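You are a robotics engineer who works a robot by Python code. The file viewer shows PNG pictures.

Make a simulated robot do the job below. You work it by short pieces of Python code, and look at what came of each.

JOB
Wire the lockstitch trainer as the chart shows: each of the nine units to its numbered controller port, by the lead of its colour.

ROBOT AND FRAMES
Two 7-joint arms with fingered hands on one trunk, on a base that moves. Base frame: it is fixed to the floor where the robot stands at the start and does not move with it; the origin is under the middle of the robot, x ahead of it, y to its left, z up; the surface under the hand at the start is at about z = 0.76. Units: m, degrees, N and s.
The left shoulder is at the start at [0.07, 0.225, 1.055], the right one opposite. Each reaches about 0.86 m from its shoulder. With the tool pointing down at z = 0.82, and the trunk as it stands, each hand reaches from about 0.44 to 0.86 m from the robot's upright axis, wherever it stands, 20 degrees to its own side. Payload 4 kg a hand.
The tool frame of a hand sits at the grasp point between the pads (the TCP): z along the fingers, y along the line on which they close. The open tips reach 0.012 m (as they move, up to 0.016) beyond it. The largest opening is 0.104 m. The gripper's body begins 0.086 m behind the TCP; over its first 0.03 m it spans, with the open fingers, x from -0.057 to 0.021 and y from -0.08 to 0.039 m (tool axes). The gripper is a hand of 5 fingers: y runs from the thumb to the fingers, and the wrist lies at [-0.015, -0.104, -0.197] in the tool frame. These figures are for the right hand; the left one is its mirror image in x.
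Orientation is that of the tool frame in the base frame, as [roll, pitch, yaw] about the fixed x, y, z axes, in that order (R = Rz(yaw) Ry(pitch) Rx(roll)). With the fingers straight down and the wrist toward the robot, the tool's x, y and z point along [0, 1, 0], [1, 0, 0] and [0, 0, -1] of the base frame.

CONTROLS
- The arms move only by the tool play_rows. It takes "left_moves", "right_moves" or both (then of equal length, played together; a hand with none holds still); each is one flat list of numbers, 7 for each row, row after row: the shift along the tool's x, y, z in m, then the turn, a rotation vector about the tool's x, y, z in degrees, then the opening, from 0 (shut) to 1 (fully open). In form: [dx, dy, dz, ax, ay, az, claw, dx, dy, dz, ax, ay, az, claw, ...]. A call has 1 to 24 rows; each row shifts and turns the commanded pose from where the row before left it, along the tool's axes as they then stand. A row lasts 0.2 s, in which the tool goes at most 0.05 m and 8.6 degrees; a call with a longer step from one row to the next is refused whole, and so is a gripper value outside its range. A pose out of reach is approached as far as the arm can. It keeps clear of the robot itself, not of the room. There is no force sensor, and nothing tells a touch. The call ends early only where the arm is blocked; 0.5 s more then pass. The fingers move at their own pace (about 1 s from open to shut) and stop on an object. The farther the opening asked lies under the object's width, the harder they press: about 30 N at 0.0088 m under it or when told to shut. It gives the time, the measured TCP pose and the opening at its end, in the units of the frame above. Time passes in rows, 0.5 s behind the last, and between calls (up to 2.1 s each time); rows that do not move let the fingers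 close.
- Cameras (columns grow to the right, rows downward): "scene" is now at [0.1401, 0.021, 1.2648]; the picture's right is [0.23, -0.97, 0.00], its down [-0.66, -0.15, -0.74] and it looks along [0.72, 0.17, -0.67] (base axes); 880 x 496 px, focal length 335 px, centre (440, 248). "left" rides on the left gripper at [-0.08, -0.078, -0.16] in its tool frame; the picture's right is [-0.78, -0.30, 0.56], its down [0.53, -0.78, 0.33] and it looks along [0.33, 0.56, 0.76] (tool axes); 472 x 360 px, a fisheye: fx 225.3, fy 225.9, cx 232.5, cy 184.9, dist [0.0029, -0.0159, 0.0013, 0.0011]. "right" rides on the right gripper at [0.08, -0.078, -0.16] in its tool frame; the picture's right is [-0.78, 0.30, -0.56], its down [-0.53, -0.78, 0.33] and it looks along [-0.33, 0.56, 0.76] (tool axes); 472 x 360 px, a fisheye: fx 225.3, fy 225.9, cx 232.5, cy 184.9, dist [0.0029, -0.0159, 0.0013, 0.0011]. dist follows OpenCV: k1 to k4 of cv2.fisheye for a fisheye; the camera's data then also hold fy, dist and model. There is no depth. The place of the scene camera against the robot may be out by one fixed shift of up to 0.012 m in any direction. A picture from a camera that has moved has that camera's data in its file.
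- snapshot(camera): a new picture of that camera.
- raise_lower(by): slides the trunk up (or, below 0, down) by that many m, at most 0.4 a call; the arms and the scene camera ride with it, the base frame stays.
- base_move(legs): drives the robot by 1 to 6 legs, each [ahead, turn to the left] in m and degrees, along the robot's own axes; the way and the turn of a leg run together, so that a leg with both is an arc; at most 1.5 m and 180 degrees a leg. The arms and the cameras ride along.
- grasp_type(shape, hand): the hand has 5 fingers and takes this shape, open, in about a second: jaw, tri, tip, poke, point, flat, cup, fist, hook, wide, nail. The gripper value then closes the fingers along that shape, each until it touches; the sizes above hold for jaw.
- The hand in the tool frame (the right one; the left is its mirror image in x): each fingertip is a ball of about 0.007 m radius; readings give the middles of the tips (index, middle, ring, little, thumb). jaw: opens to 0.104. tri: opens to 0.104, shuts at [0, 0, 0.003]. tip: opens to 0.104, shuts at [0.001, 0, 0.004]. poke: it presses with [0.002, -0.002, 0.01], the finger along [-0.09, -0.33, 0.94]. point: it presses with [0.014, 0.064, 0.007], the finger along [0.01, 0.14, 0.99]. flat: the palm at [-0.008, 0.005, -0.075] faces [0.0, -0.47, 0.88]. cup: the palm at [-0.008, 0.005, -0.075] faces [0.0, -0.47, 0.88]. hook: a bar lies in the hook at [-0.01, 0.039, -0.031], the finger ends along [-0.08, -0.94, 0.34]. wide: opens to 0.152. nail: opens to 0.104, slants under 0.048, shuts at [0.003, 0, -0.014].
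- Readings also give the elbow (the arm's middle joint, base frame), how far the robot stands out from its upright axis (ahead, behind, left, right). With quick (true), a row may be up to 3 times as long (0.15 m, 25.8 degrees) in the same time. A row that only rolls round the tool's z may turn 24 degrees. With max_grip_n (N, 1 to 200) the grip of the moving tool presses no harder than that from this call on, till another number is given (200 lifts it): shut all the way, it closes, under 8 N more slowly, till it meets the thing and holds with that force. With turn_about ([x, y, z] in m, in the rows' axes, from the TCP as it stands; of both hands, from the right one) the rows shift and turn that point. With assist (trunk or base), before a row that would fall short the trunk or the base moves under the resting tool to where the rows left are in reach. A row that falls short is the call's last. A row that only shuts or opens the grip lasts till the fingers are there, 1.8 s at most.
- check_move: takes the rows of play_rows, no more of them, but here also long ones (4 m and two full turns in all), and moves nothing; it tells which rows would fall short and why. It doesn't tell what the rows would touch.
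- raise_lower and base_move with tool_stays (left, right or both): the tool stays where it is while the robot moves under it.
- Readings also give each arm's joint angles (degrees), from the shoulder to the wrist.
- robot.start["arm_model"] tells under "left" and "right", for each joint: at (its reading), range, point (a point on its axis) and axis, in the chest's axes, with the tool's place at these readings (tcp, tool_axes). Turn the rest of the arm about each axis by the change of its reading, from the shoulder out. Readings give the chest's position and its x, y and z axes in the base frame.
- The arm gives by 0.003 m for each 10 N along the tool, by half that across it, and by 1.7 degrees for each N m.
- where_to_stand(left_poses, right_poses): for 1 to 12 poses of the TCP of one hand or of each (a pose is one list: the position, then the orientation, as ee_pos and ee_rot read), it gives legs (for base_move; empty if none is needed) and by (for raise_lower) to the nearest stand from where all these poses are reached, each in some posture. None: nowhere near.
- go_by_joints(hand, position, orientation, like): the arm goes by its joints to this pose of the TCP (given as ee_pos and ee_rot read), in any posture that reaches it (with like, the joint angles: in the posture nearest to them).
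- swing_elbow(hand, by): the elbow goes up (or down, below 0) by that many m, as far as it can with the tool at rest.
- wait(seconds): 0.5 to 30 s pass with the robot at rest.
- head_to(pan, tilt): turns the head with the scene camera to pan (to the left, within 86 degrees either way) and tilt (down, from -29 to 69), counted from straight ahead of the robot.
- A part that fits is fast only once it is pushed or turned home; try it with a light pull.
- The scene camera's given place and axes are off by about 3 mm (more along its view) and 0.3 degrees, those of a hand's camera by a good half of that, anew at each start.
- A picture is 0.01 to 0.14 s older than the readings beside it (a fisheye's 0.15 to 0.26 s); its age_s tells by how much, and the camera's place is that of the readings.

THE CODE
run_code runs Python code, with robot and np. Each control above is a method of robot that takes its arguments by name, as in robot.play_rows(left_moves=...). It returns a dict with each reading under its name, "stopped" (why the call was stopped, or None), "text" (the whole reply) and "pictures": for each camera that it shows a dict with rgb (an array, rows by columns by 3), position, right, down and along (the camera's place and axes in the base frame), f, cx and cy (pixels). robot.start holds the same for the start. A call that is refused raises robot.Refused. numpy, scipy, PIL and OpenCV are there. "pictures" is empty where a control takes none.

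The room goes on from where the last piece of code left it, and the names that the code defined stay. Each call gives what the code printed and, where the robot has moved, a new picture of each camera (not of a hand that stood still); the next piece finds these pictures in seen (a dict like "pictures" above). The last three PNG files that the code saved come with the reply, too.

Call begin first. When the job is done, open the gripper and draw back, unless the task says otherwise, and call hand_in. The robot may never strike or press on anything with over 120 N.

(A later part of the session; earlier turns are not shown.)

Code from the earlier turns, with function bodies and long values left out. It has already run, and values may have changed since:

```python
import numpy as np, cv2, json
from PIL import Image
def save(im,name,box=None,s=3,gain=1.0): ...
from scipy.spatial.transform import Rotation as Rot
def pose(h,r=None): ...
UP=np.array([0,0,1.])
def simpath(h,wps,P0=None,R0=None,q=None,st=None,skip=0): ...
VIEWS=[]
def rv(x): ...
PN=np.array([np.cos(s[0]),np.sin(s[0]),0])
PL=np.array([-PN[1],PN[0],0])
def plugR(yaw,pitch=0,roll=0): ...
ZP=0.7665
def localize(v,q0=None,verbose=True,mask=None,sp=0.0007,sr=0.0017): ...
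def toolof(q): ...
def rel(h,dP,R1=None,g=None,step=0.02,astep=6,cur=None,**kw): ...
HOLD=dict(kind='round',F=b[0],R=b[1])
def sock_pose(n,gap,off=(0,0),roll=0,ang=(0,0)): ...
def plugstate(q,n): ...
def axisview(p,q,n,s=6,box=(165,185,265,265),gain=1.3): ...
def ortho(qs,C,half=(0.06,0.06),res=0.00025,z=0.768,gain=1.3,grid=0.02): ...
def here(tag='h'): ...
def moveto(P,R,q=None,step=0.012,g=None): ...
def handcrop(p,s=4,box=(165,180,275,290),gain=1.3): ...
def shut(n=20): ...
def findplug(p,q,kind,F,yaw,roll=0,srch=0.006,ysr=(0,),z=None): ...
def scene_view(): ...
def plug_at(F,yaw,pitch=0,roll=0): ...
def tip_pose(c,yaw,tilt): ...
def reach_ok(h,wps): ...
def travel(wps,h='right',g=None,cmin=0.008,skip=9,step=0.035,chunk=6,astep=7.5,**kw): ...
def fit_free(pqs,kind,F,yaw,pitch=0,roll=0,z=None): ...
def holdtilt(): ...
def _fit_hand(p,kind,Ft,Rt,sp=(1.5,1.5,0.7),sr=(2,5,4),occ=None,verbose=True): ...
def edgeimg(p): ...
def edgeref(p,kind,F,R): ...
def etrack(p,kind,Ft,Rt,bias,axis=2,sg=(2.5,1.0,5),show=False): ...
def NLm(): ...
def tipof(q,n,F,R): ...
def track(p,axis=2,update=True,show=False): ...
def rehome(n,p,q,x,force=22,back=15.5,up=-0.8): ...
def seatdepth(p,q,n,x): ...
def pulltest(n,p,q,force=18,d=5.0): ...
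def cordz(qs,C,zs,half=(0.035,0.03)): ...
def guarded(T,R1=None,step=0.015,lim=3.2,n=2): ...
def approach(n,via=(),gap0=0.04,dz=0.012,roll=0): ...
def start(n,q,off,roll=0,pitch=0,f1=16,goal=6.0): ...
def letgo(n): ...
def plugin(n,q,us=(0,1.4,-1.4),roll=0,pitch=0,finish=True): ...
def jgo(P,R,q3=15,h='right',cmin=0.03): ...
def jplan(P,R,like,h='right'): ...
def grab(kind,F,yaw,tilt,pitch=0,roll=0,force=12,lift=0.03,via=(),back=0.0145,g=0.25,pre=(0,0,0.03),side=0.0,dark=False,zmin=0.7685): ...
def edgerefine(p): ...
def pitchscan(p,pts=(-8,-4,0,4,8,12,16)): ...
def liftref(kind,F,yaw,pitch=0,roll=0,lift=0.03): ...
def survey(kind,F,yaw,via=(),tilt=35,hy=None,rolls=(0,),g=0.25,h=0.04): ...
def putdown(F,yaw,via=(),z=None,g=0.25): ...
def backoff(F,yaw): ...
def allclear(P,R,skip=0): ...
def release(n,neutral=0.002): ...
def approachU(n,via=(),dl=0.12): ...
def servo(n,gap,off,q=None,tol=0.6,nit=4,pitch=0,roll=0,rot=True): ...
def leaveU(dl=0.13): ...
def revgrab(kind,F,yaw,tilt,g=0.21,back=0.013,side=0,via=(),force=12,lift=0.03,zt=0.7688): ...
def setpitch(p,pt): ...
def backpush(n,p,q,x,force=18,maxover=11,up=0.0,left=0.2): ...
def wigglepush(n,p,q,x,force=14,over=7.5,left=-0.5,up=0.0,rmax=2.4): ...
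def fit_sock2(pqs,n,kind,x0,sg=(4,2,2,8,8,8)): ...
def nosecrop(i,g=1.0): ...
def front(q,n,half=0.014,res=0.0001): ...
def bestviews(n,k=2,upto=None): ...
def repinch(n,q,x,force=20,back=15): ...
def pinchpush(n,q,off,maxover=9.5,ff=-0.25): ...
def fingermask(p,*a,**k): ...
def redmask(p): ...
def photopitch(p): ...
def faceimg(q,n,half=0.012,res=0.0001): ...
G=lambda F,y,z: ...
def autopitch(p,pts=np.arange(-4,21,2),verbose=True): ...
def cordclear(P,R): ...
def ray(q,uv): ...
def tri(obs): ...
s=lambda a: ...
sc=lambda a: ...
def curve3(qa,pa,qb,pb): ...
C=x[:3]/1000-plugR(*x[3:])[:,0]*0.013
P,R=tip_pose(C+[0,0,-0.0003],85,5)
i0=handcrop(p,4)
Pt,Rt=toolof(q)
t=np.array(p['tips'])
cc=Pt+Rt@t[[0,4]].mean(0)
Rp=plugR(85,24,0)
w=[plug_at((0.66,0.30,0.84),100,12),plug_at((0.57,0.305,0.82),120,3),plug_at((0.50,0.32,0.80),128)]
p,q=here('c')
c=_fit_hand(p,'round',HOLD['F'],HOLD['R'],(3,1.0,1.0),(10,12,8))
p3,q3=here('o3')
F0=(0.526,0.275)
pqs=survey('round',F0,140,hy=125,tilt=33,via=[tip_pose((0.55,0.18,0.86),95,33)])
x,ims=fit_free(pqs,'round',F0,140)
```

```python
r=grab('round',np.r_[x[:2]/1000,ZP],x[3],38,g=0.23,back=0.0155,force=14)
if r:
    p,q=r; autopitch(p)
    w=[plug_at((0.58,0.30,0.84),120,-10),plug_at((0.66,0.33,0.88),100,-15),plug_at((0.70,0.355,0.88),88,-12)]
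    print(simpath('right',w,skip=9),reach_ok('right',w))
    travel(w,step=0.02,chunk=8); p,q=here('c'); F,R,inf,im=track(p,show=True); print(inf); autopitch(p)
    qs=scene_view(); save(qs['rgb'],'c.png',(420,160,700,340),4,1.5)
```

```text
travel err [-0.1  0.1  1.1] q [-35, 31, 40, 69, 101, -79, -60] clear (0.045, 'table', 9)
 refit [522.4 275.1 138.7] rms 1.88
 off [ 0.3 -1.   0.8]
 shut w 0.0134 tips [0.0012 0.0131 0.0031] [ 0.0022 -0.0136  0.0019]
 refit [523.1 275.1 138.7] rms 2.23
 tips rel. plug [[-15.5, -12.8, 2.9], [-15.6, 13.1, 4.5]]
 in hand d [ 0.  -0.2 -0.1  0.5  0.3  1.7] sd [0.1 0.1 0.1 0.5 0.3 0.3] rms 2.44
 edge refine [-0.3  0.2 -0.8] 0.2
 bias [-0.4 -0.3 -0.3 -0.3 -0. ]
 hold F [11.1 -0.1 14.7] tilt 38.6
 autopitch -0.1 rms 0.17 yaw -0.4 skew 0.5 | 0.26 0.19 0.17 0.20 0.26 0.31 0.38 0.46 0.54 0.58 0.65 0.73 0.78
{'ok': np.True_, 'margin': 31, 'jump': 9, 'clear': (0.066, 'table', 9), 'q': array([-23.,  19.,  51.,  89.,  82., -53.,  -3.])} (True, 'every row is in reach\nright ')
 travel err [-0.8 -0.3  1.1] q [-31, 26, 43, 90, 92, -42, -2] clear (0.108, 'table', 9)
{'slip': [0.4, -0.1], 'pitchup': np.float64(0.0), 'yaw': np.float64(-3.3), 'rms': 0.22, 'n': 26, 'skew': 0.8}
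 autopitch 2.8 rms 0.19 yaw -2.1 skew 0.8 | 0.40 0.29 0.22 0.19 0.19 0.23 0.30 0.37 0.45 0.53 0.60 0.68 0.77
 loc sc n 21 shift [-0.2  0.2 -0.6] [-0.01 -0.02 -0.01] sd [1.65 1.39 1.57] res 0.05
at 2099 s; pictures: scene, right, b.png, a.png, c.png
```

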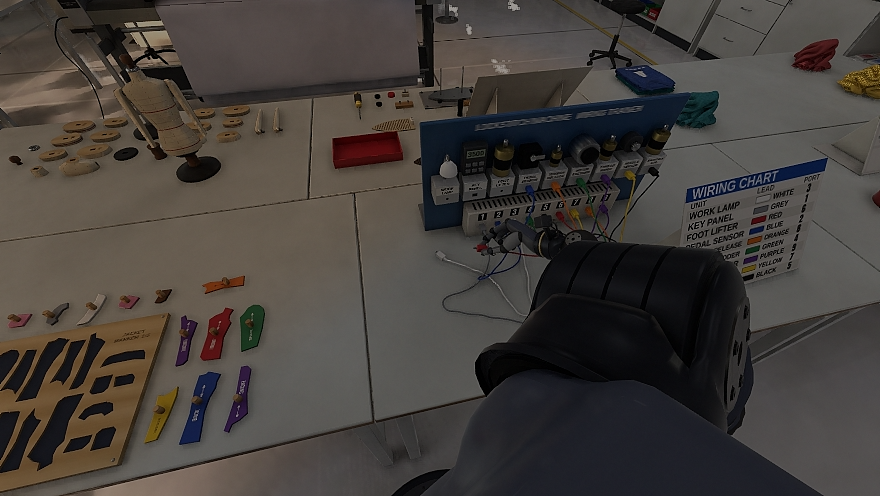

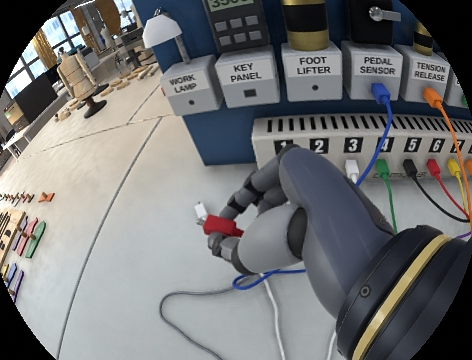

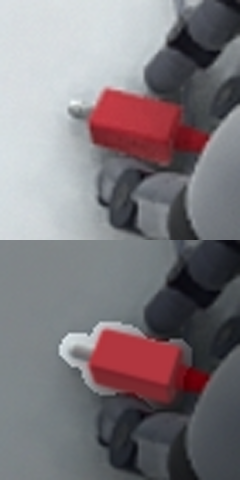

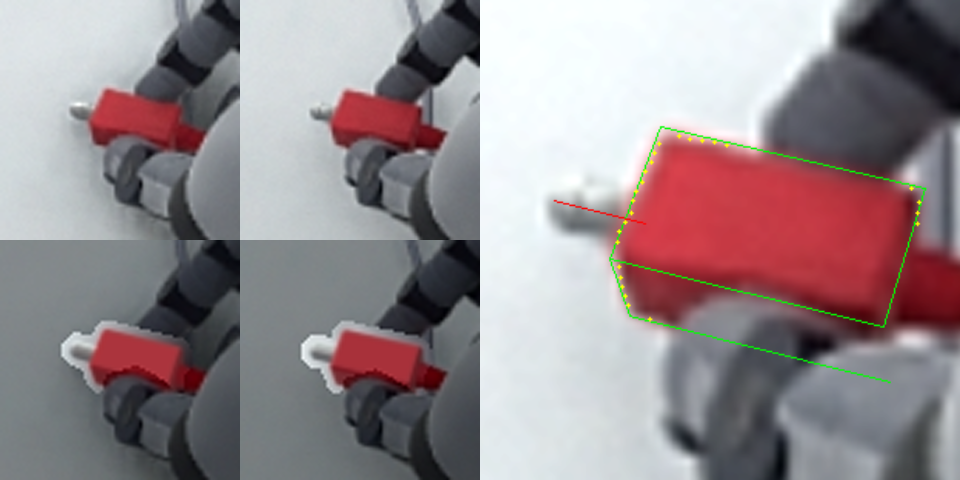

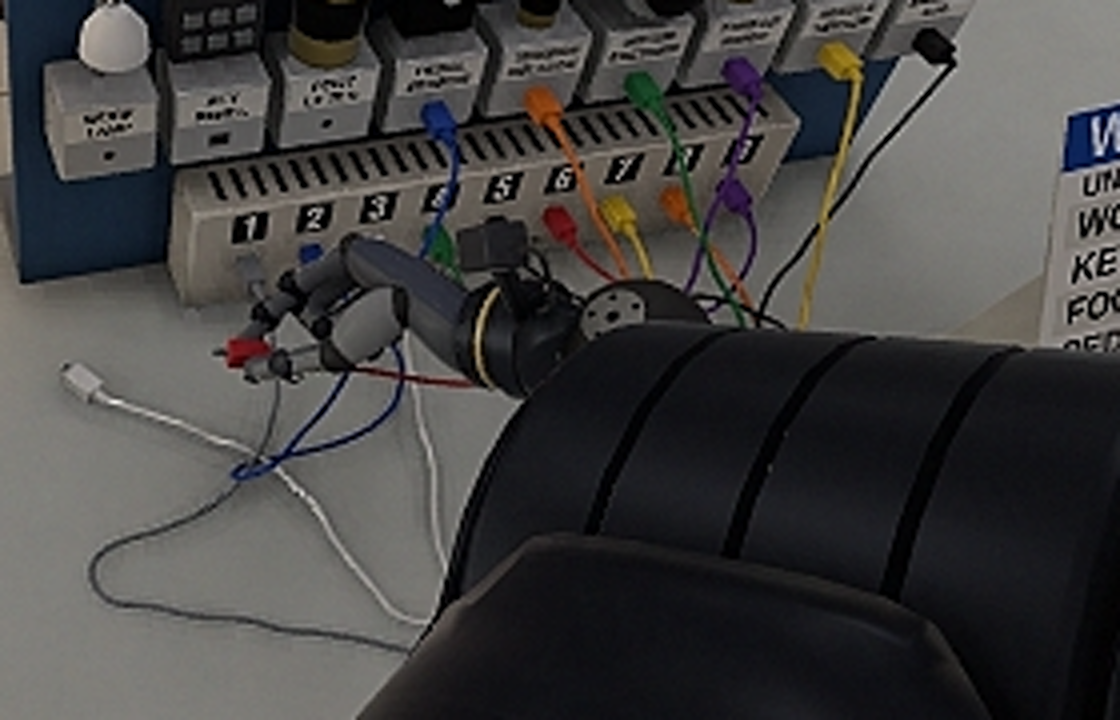

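```python
EM={'w':None}
def edgeimg(p):
    im=p['rgb'].astype(np.float32)
    if EM['w'] is None: return im
    c=im@np.array(EM['w'],np.float32); return np.repeat(c[...,None],3,-1).copy()
print([v.get('tag') for v in VIEWS[-4:]],[v['cam'] for v in VIEWS[-4:]])
pl=[v for v in VIEWS if v['cam']=='right'][-2]; pc=[v for v in VIEWS if v['cam']=='right'][-1]
BL=HOLD['bias'].copy(); EM['w']=(0.8,-0.4,-0.4); BC=edgeref(pl,'round',HOLD['Fr'],HOLD['Rr']); print(np.round(BL,2),np.round(BC,2))
def mode(c):
    EM['w']=(0.8,-0.4,-0.4) if c else None; HOLD['bias']=BC if c else BL
for c_ in (0,1):
    mode(c_); autopitch(pl); autopitch(pc)
mode(1)
P1,R1=sock_pose('u3',0.035); P2,R2=sock_pose('u3',0.014)
travel([plug_at((0.71,0.40,0.88),86,-12)],step=0.015)
travel([plug_at((0.72,0.33,0.91),55,-10),plug_at((0.75,0.28,0.935),20,-3),(P1+UP*0.008+PL*0.004,R1),(P2,R2)],step=0.03,chunk=14)
p,q=here('pre')
for c_ in (0,1): mode(c_); pt,_=autopitch(p)
setpitch(p,round(pt,1)); F,R,inf,im=track(p,show=True); print(inf); plugstate(q,'u3'); _,c=photopitch(p)
Image.fromarray(np.hstack([axisview(p,q,'u3',4,(160,170,280,290)),cv2.resize(im,(480,480)),c[2]])).save('c.png')
```

```text
['closed', 'lift', 'c', 'sc'] ['right', 'right', 'right', 'scene']
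[-0.4  -0.28 -0.35 -0.29 -0.05] [-0.41 -0.18 -0.43 -0.18 -0.51]
 autopitch -0.1 rms 0.17 yaw -0.4 skew 2.0 | 0.26 0.19 0.17 0.20 0.26 0.31 0.38 0.46 0.54 0.58 0.65 0.73 0.78
 autopitch 2.8 rms 0.19 yaw -2.1 skew 0.8 | 0.40 0.29 0.22 0.19 0.19 0.23 0.30 0.37 0.45 0.53 0.60 0.68 0.77
 autopitch -0.5 rms 0.16 yaw -1.2 skew 2.0 | 0.24 0.18 0.16 0.20 0.27 0.31 0.37 0.44 0.50 0.55 0.63 0.67 0.73
 autopitch 0.9 rms 0.15 yaw -3.6 skew 0.8 | 0.30 0.21 0.15 0.17 0.20 0.28 0.35 0.39 0.46 0.53 0.58 0.68 0.76
 travel err [ 0.5  0.7 -2. ] q [-28, 27, 37, 92, 86, -39, 4] clear (0.111, 'units', 10)
 travel err [ 0.9 -1.6  1.6] q [6, 13, 42, 97, -30, -71, 97] clear (0.072, 'units', 10)
 autopitch 3.1 rms 0.14 yaw -1.3 skew 0.8 | 0.43 0.30 0.20 0.14 0.15 0.19 0.26 0.34 0.43 0.49 0.54 0.59 0.63
 autopitch 4.1 rms 0.09 yaw -2.4 skew 0.8 | 0.42 0.32 0.21 0.12 0.09 0.13 0.18 0.27 0.32 0.38 0.46 0.52 0.72
 pitch 4.1 yaw -2.3 tilt 34.5
{'slip': [0.8, 0.0], 'pitchup': np.float64(4.1), 'yaw': np.float64(-2.3), 'rms': 0.1, 'n': 27, 'skew': 0.3}
 tip in/left/up [-12.3  -1.3   2.8] yaw/pitch/roll [ 0.9 -4.1  0.2]
 in hand d [ 1.  -0.4  0.3  8.3 -1.4  1.9] sd [0.1 0.2 0.4 1.3 0.8 0.4] rms 2.68
 photo: roll 8.3 pitchup 5.7 yaw -0.1
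at 2105 s; pictures: scene, right, c.png
```

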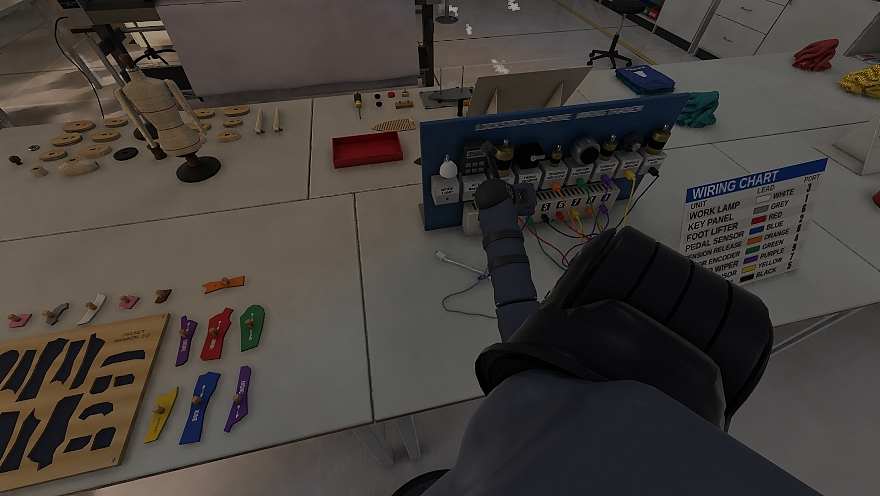

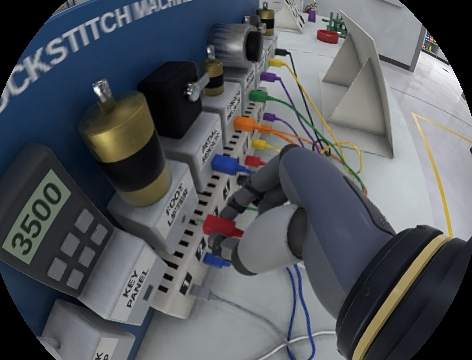

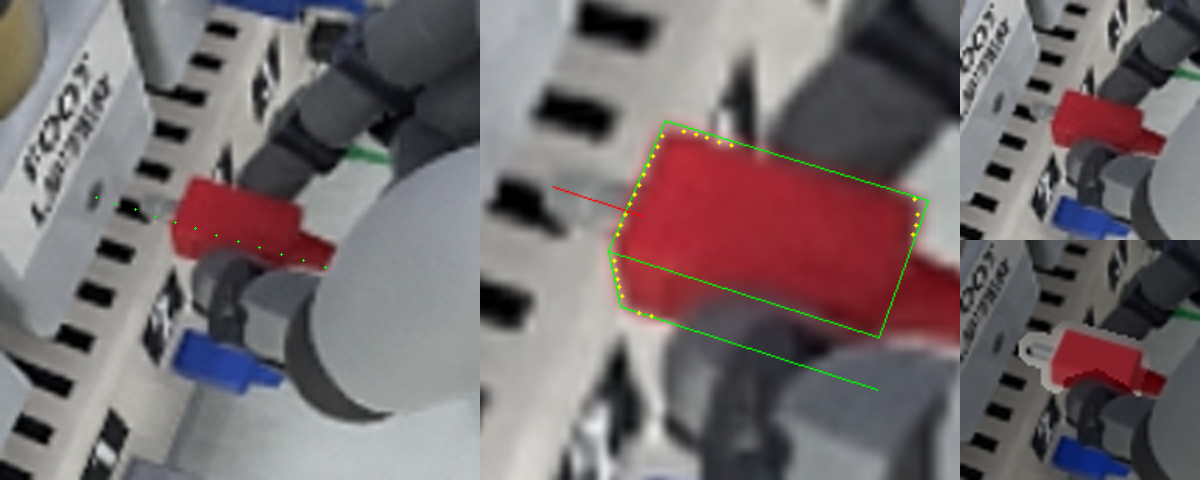

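```python
if '_track0' not in globals(): _track0=track
def curpitch(): return -Rot.from_matrix(HOLD['Rr'].T@HOLD['R']).as_rotvec(degrees=True)[1]
def track(p,axis=2,update=True,show=False):
    if HOLD.get('auto') and update:
        pv=np.array([-0.014,0,0.002]); o=[]; ds=np.array([-5,-2.5,0,2.5,5,8.])
        for d in ds:
            R=HOLD['R']@rv(np.radians([0,-d,-0.37*d])); F=HOLD['F']+HOLD['R']@pv-R@pv
            o.append(etrack(p,HOLD['kind'],F,R,HOLD['bias'],sg=(2.5,1,10))[3])
        o=np.array(o); w=np.exp(-(o**2-o.min()**2)/(0.012+0.15*o.min()**2)-ds**2/(2*5**2)); d=float((w*ds).sum()/w.sum())*0.8
        R=HOLD['R']@rv(np.radians([0,-d,-0.37*d])); HOLD.update(F=HOLD['F']+HOLD['R']@pv-R@pv,R=R)
    return _track0(p,axis,update,show)
def plugin2(n,q,off,roll=0,pitch=0,auto=True):
    HOLD['auto']=auto; res=start(n,q,off,roll,pitch,f1=max(16,HOLD['f0'])); HOLD['auto']=False
    p=VIEWS[-1]; q=localize(p,verbose=False,mask=fingermask(p).astype(np.uint8)); F,R,inf,im=track(p,show=True); e=tipof(q,n,F,R); print(' state',np.round(e,1),inf)
    Image.fromarray(np.hstack([axisview(p,q,n,6,(175,190,255,270)),cv2.resize(im,(480,480))])).save('a.png')
    if res=='blocked': rel('right',-PN*(HOLD['c']+6)/1000,step=0.003,max_grip_n=HOLD['f0'])
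    return res,p,q
res,p,q=plugin2('u3',q,(-0.1,-0.3),pitch=2); print(res)
```

```text
servo tip [-3.9 -0.1 -1.1] ang 1.5 lm 13 {'slip': [0.9, -0.1], 'pitchup': 5.5, 'yaw': -3.4, 'rms': 0.12, 'n': 27.0, 'skew': 0.7} (0.056, 'units', 10)
  servo tip [-1.9  0.3 -0. ] ang 5.4 lm 9 {'slip': [1.1, -0.1], 'pitchup': 9.5, 'yaw': -3.5, 'rms': 0.14, 'n': 29.0, 'skew': 0.7} (0.055, 'units', 10)
  in 0:-1.0/-0.9(0.2,0.0)y-3 2:1.0/1.0(-0.4,-0.7)y-3 4:2.4/1.6(-1.1,-1.9)y-2 6:3.9/2.8(-0.9,-1.6)y-1 9:4.2/3.8(-1.2,-2.2)y4 11:6.0/5.0(-1.2,-2.0)y1 14:6.8/5.5(-1.1,-1.9)y0 17:10.8/10.3(-1.3,-1.9)y-3 {'slip': [0.6, -2.0], 'pitchup': np.float64(7.1), 'yaw': np.float64(-3.0), 'rms': 0.19, 'n': 25, 'skew': 0.7}
 state [10.3 -1.3 -1.9] {'slip': [0.6, -2.0], 'pitchup': np.float64(7.1), 'yaw': np.float64(-3.1), 'rms': 0.19, 'n': 25, 'skew': 0.8}
in
at 2117 s; pictures: scene, right, c.png, a.png
```

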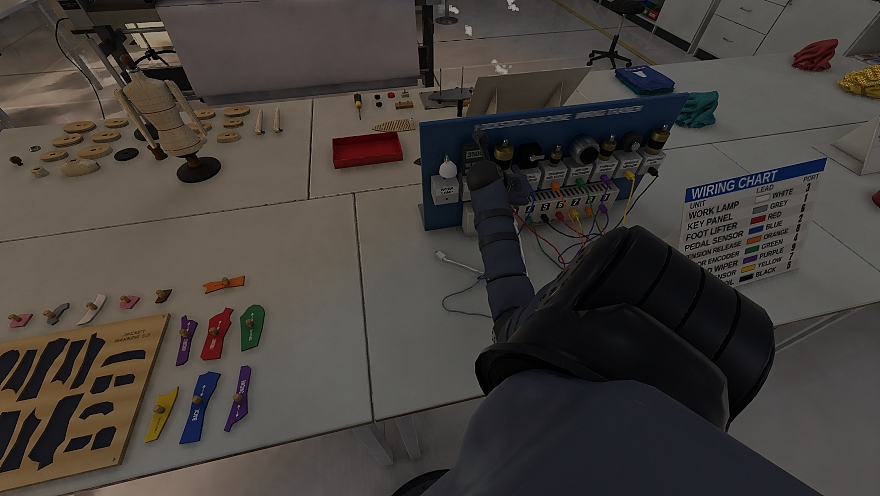

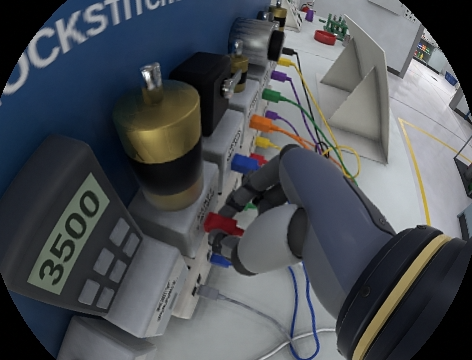

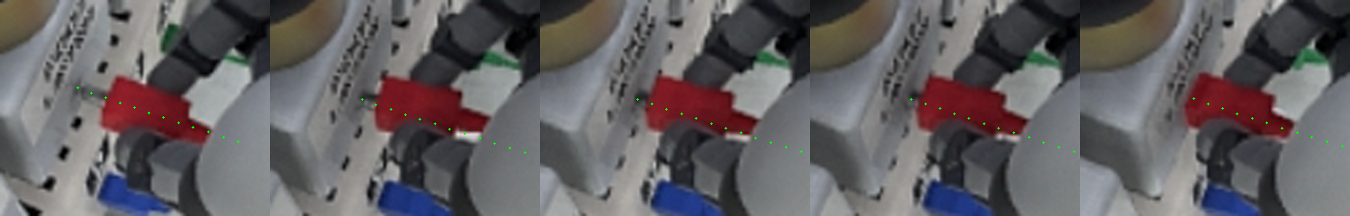

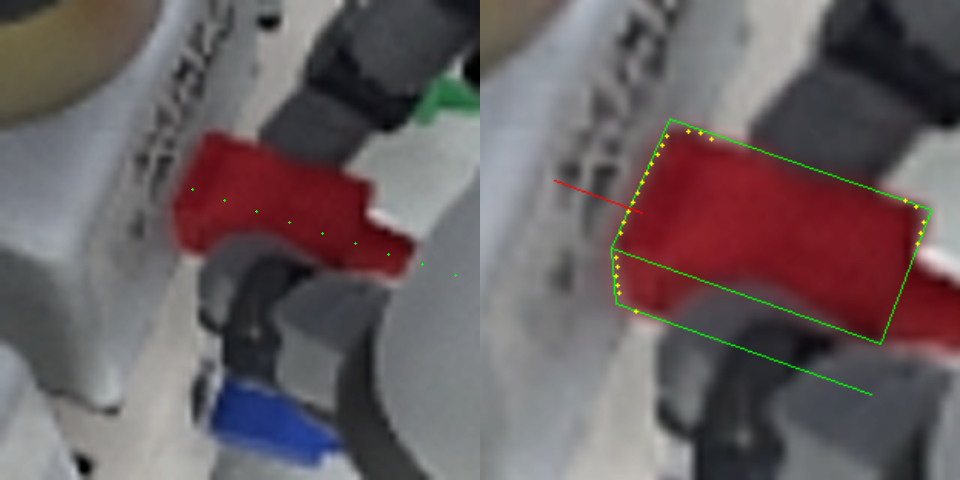

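```python
p,q,x=letgo('u3')
p,q,x=backpush('u3',p,q,x); ok=x[0]>-1.2 and pulltest('u3',p,q); print(ok)
```

```text
free in socket [0.5 0.  0.  0.1]
 shut w 0.0 tips [0.0011 0.0051 0.0042] [ 0.0001 -0.0086  0.004 ]
  cmd -32.0 hand [-33.9  -1.    0.7] plug [-0.1  0.1  0.  -1.2] tips [ 1.  13.7  0.2]
  cmd -29.8 hand [-33.4  -1.2   0.4] plug [-0.2  0.1  0.  -1. ] tips [ 1.  13.7  0.2]
  cmd -27.6 hand [-32.8  -0.6   0.8] plug [-0.1  0.1  0.  -1.4] tips [ 2.7 14.1  1.3]
 seated u3 body front in/left/up [ 0.6  0.  -0.1] ang [-0.2 -6.3  5.2] rms 2.37
 edge depth [-0.6  0.2  0.  -2.9]
 shut w 0.0106 tips [0.0022 0.0116 0.0037] [ 0.0005 -0.0133  0.002 ]
 pull: before -0.4 under pull -0.2, hand -18.7 (cmd -20.8)
 seated u3 body front in/left/up [-0.4  0.1 -0.2] ang [-0.2  3.7  3.3] rms 2.62
True
at 2142 s; pictures: scene, right, b.png, a.png
```

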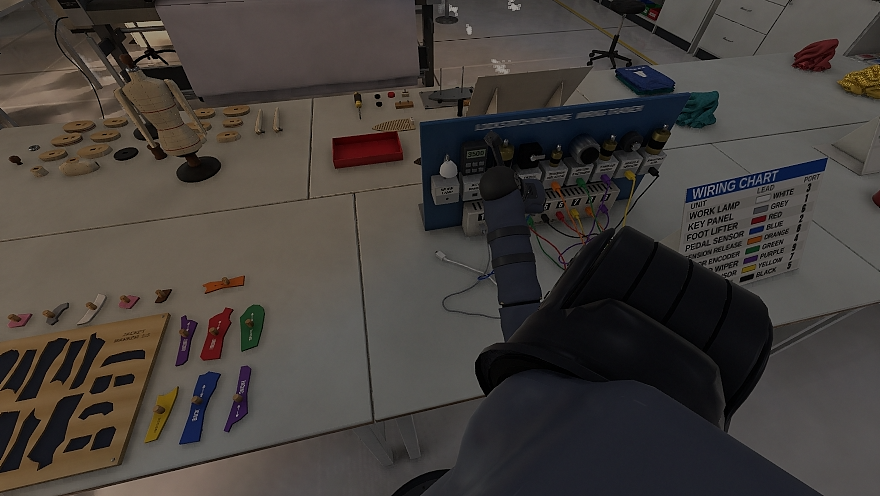

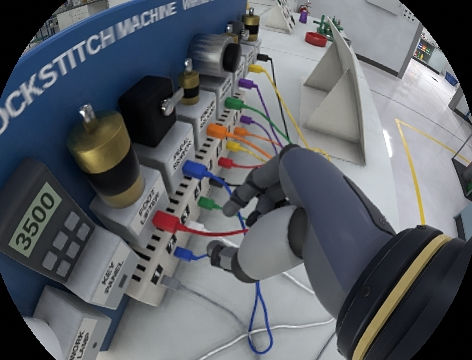

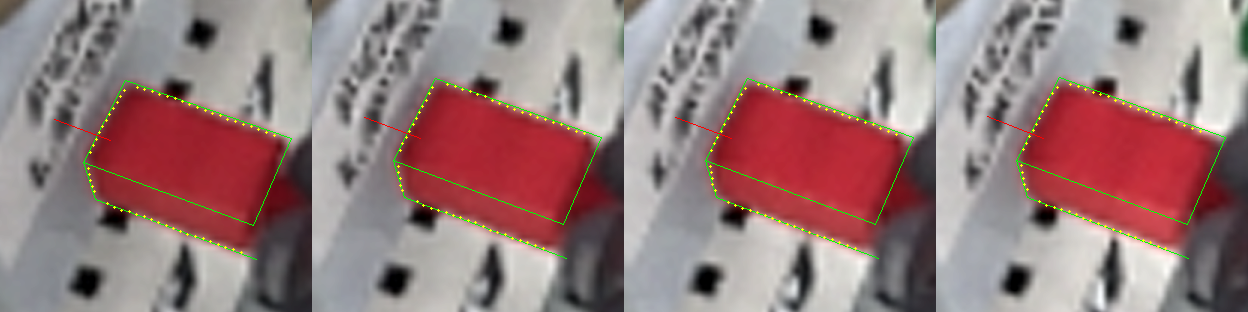

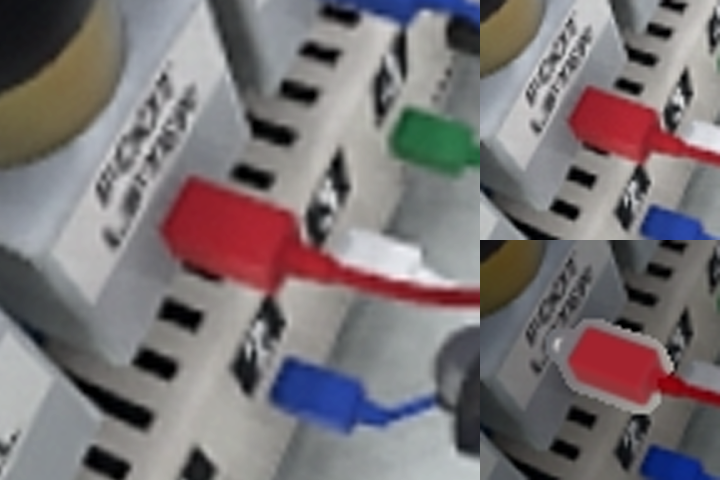

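```python
EM['w']=None
P,R=pose('right')
travel([(P+UP*0.01-PN*0.03+PL*0.03,R),tip_pose((0.70,0.38,0.92),25,35)]); p1,q1=here('o1')
qs=scene_view(); Image.fromarray(ortho([q1],(0.70,0.40),(0.16,0.2),0.0004,grid=0.05,gain=1.1)).save('b.png'); save(p1['rgb'],'a.png',None,2,1.15)
```

```text
travel err [-2.5 -2.4  2. ] q [-16, 12, 22, 121, -23, -80, 103] clear (0.149, 'lamp', 10)
 loc sc n 18 shift [-0.1 -0.2 -0.3] [ 0.02 -0.01 -0.  ] sd [1.75 1.44 1.69] res 0.05
at 2144 s; pictures: scene, right, b.png, a.png
```

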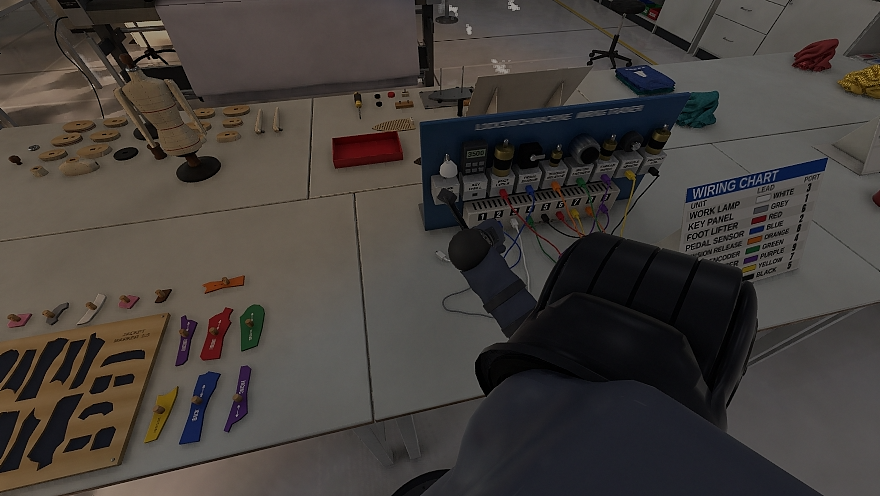

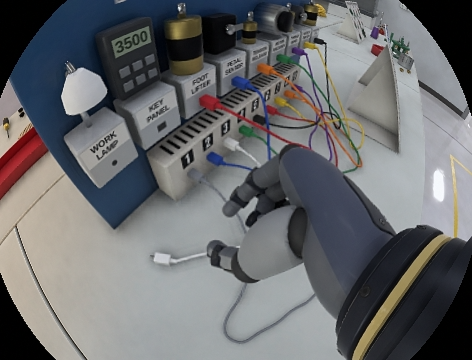

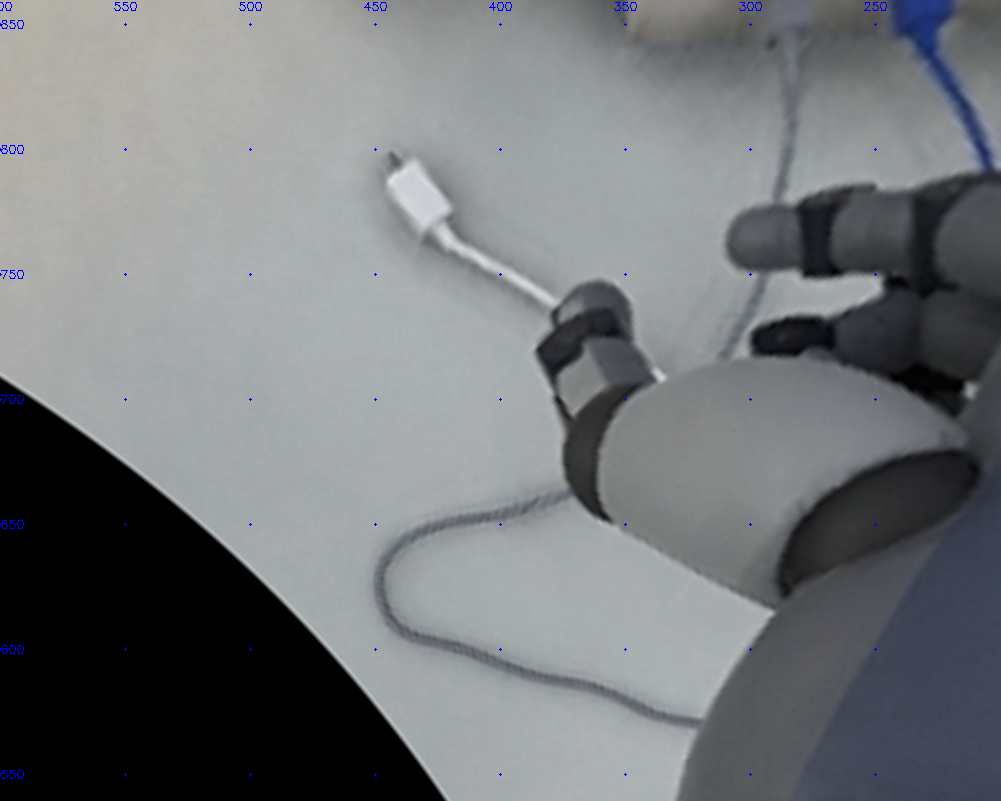

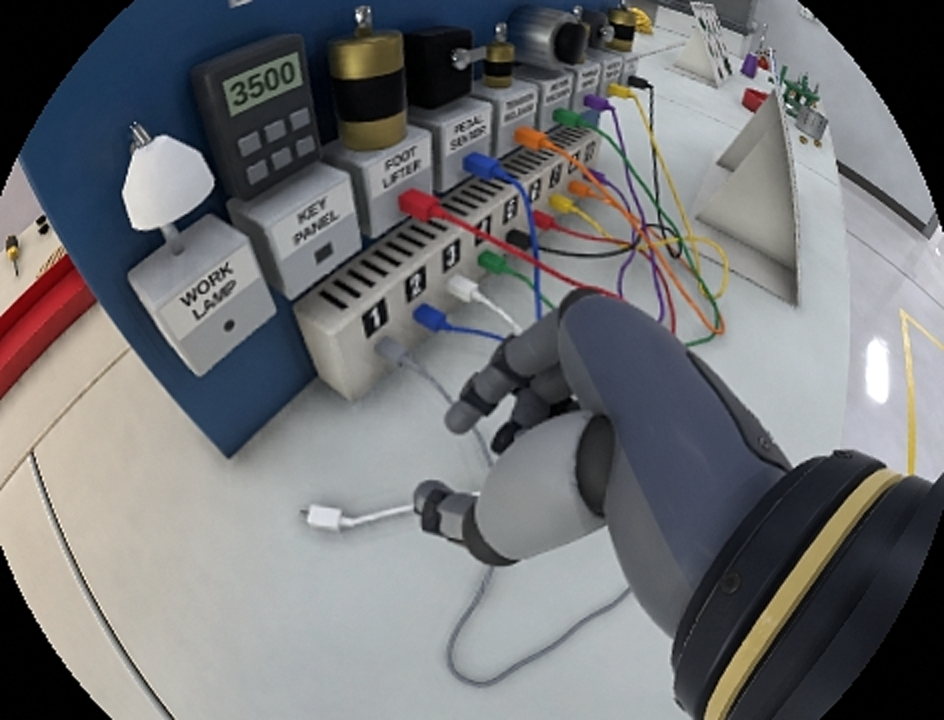

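```python
F0=(0.791,0.439)
pqs=survey('round',F0,35,hy=33,tilt=36)
x,ims=fit_free(pqs,'round',F0,35); x2,_=fit_free(pqs,'side',F0,35,z=0.7675)
r=grab('round',np.r_[x[:2]/1000,ZP],x[3],34,g=0.23,back=0.014,force=13,lift=0.02)
if r:
    w=[plug_at((0.78,0.50,0.787),55),plug_at((0.765,0.585,0.787),72)]
    print(simpath('right',w,skip=9),reach_ok('right',w))
    travel(w,step=0.015,chunk=6); p,q=here('c'); F,R,inf,im=track(p,show=True); print(inf)
    qs=scene_view(); save(qs['rgb'],'c.png',(360,160,640,340),4,1.5)
```

```text
travel err [0.8 1.2 0.5] q [-12, 12, 13, 101, -28, -62, 112] clear (0.084, 'table', 9)
 travel err [0.2 0.5 0. ] q [-11, 16, 16, 94, -24, -57, 112] clear (0.068, 'table', 9)
 free fit [790.9 440.  766.7  35.5   1.9  -0.6] sd [0.2 0.1 0.3 0.4 0.8 0.8] rms 1.19
 free fit [791.1 439.5 765.6  35.1   2.2  -2.2] sd [0.2 0.1 0.4 0.4 0.7 0.6] rms 1.58
 travel err [0.1 3.2 0.2] q [-3, 18, 12, 84, -23, -55, 110] clear (0.049, 'table', 9)
 refit [791.4 440.   36. ] rms 1.96
 off [ 0.3 -0.2  1. ]
 off [-0.1  0.6  0.7]
 shut w 0.0123 tips [0.0009 0.0121 0.0036] [ 0.001  -0.0118  0.0019]
 refit [791.4 440.2  36.7] rms 2.22
 tips rel. plug [[-13.4, -11.7, 2.6], [-14.0, 12.2, 4.2]]
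 in hand d [ 0.1  0.  -0.   0.1  0.1 -2.9] sd [0.1 0.1 0.1 0.5 0.3 0.4] rms 2.4
 edge refine [0.  0.2 2.2] 0.46
 bias [-0.4 -0.3 -0.3 -0.1  0.1]
 hold F [10.5  0.3 13.3] tilt 34.1
{'ok': np.True_, 'margin': 41, 'jump': 6, 'clear': (0.052, 'table', 9), 'q': array([  1.,  25.,  -1.,  82.,  -0., -39.,  83.])} (True, 'every row is in reach\nright ')
 travel err [-0.5  1.4  2.4] q [1, 28, -5, 82, -2, -40, 89] clear (0.057, 'table', 9)
{'slip': [0.1, 0.0], 'pitchup': np.float64(-0.0), 'yaw': np.float64(1.5), 'rms': 0.49, 'n': 26, 'skew': 0.2}
 loc sc n 20 shift [-0.  -0.1 -0.5] [ 0.02 -0.02 -0.01] sd [1.69 1.43 1.61] res 0.05
at 2161 s; pictures: scene, right, b.png, a.png, c.png
```

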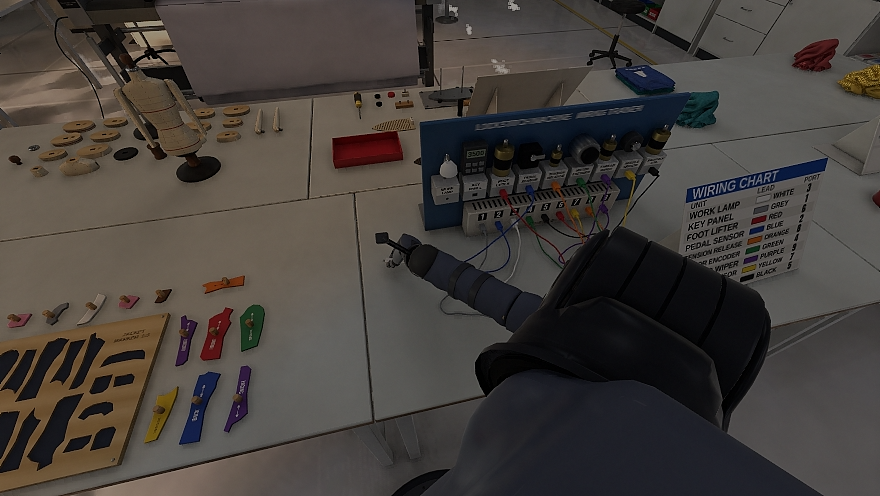

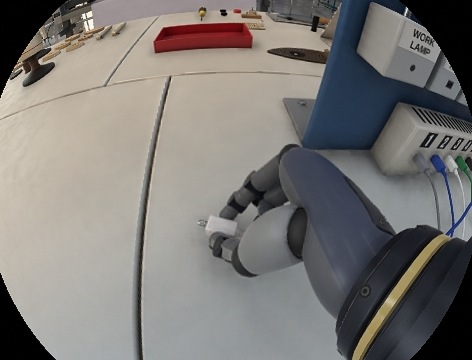

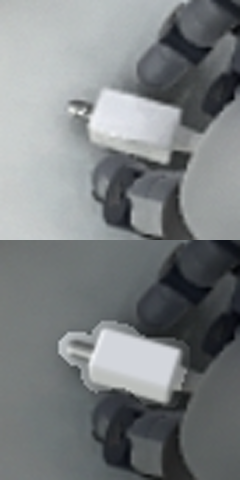

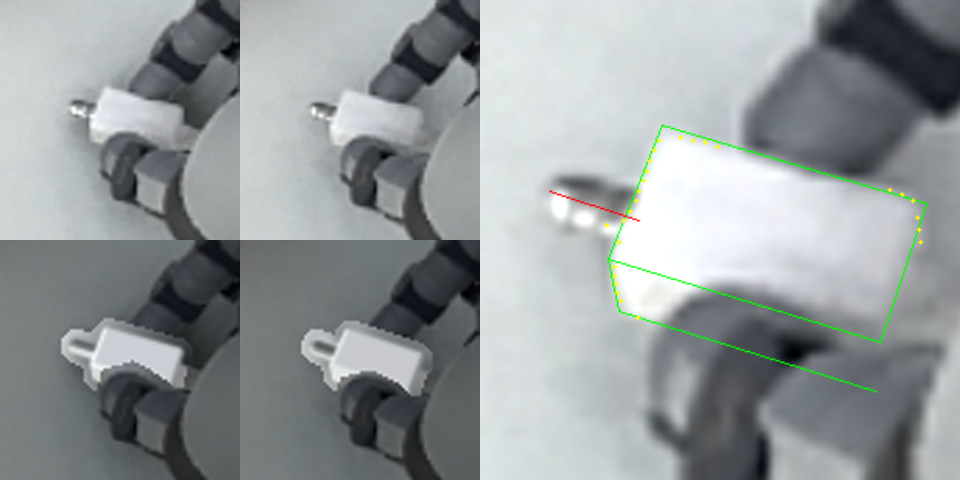

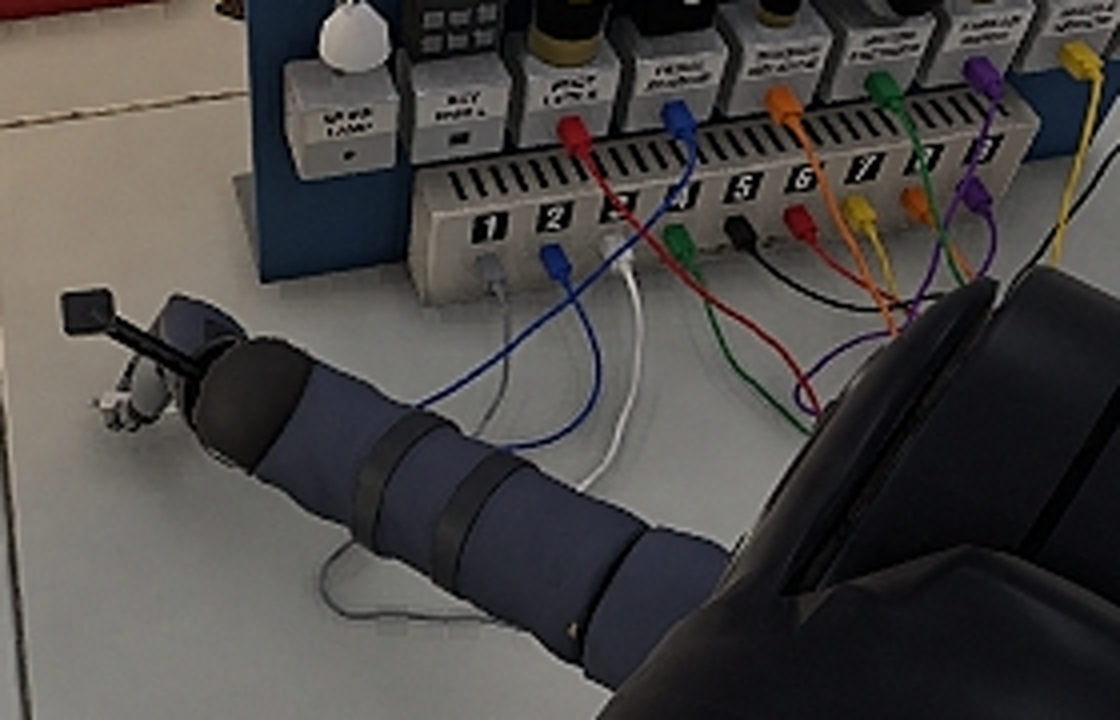

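```python
r=putdown((0.765,0.575),70,g=0.23)
P,R=pose('right')
travel([(P+UP*0.05,R),tip_pose((0.62,0.40,0.89),55,30),tip_pose((0.52,0.24,0.87),65,25)]); p1,q1=here('o1')
qs=scene_view(); save(qs['rgb'],'c.png',(360,160,640,340),4,1.5)
Image.fromarray(ortho([q1],(0.64,0.36),(0.2,0.26),0.0005,grid=0.05,gain=1.1)).save('b.png'); save(p1['rgb'],'a.png',None,2,1.15)
```

```text
travel err [-0.9 -1.3 -2.1] q [0, 25, -3, 80, -5, -38, 91] clear (0.039, 'table', 9)
 travel err [-1.8 -1.5 -0.3] q [-67, 9, 40, 123, 29, -27, 56] clear (0.146, 'table', 9)
 loc sc n 20 shift [-0.3  0.  -0.3] [ 0.   -0.02 -0.  ] sd [1.69 1.44 1.62] res 0.07
at 2173 s; pictures: scene, right, c.png, b.png, a.png
```

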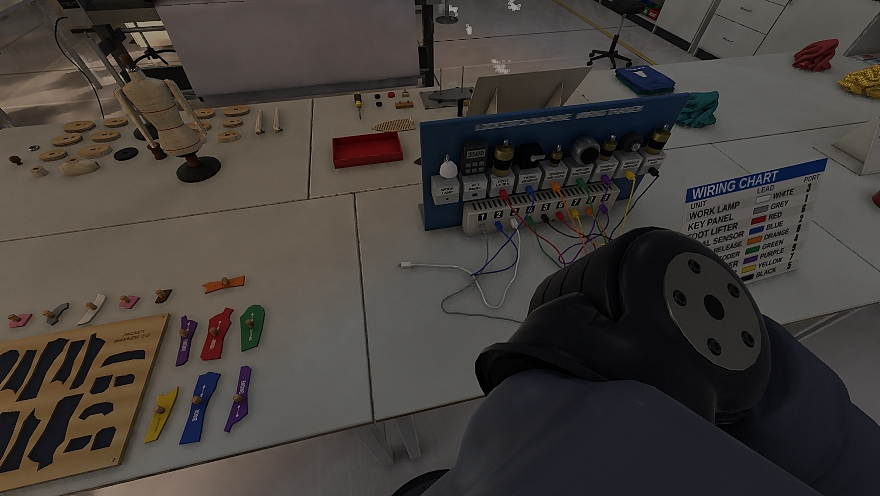

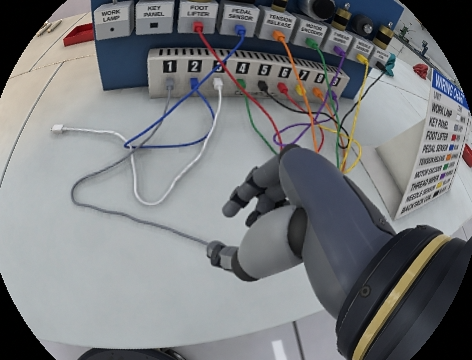

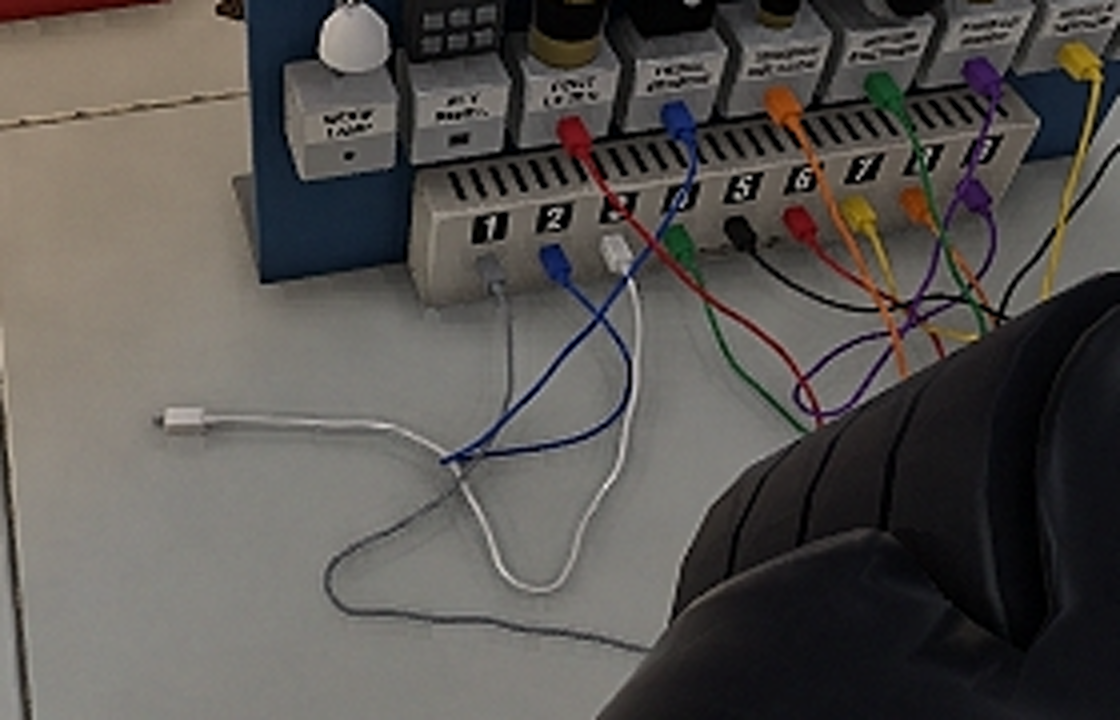

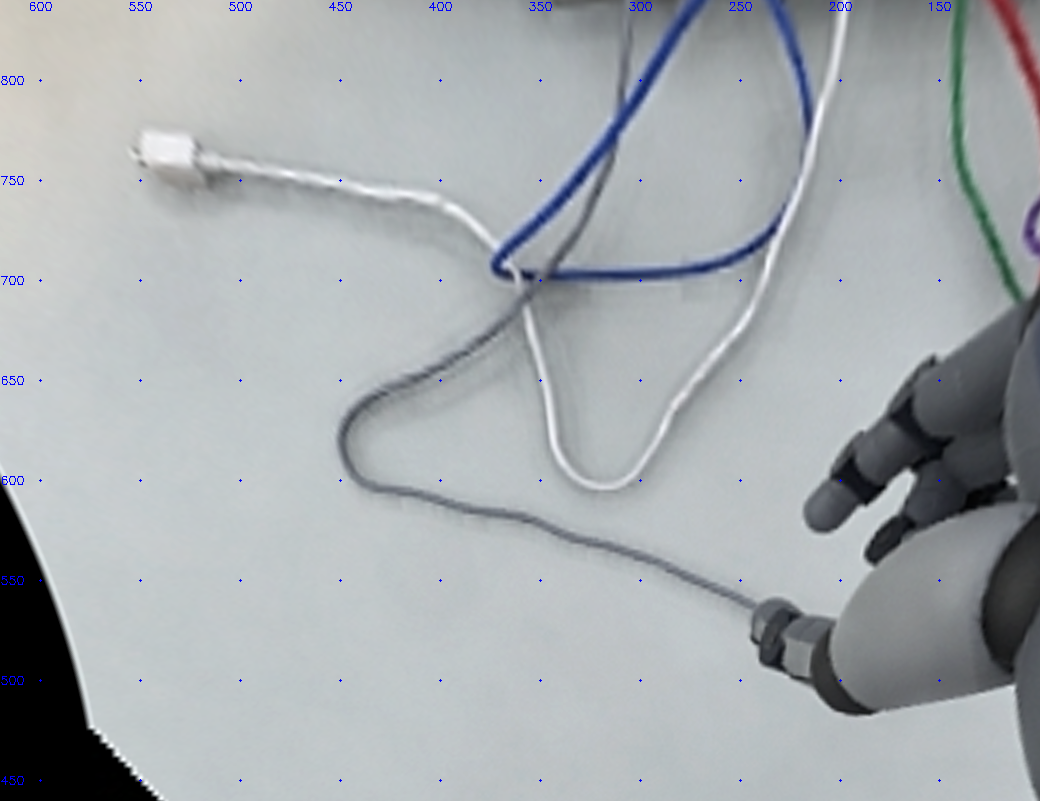

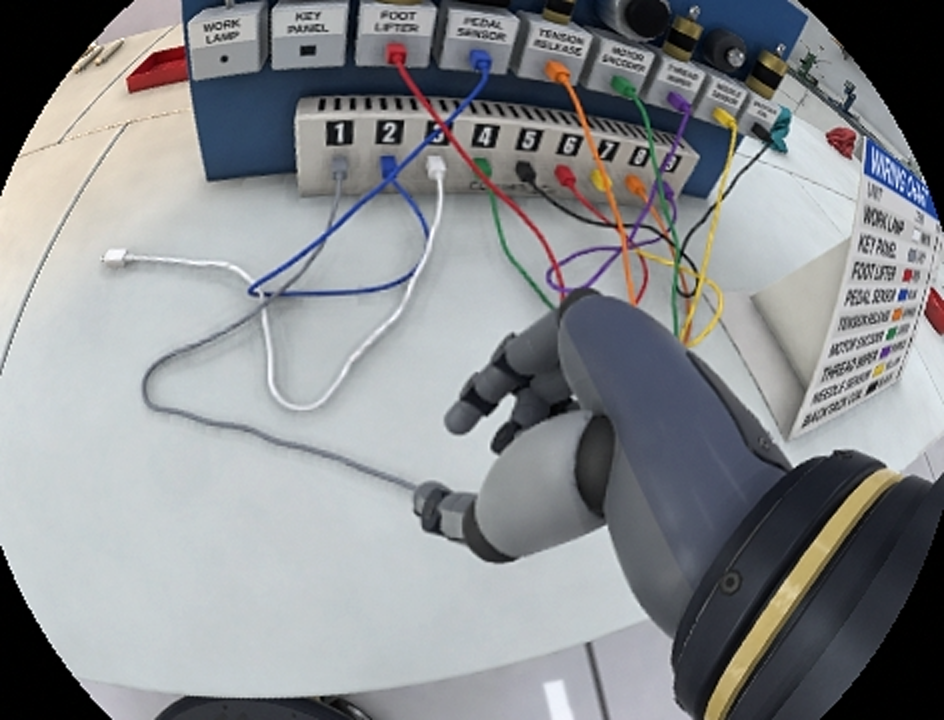

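```python
travel([tip_pose((0.47,0.165,0.82),70,16)],g=0.23); p1,q1=here('s1')
travel([tip_pose((0.495,0.14,0.805),70,16)]); p2,q2=here('s2'); pqs=[(p1,q1),(p2,q2)]; print(q1.get('n'),q2.get('n'))
Image.fromarray(np.hstack([ortho([qq],(0.51,0.19),(0.055,0.055),0.0002) for qq in (q1,q2)])).save('b.png')
F,yw,im=findplug(p2,q2,'rect',(0.505,0.175),-108,ysr=(-6,0,6))
x,ims=fit_free(pqs,'rect',F,yw); Image.fromarray(np.hstack(ims)).save('a.png')
```

```text
travel err [-0.9  0.7 -0.3] q [-67, 4, 43, 112, 49, -23, 22] clear (0.106, 'table', 9)
 travel err [ 1.3  0.2 -1.2] q [-66, 11, 43, 104, 54, -20, 21] clear (0.09, 'table', 9)
0 4
 plug [ 504.3  176.1 -116.8] sd [0.17 0.17 0.49] rms 0.77
 free fit [ 504.2  176.   767.6 -115.8    1.7    6.2] sd [0.3 0.2 0.7 0.7 1.7 1.4] rms 0.81
at 2176 s; pictures: scene, right, b.png, a.png
```

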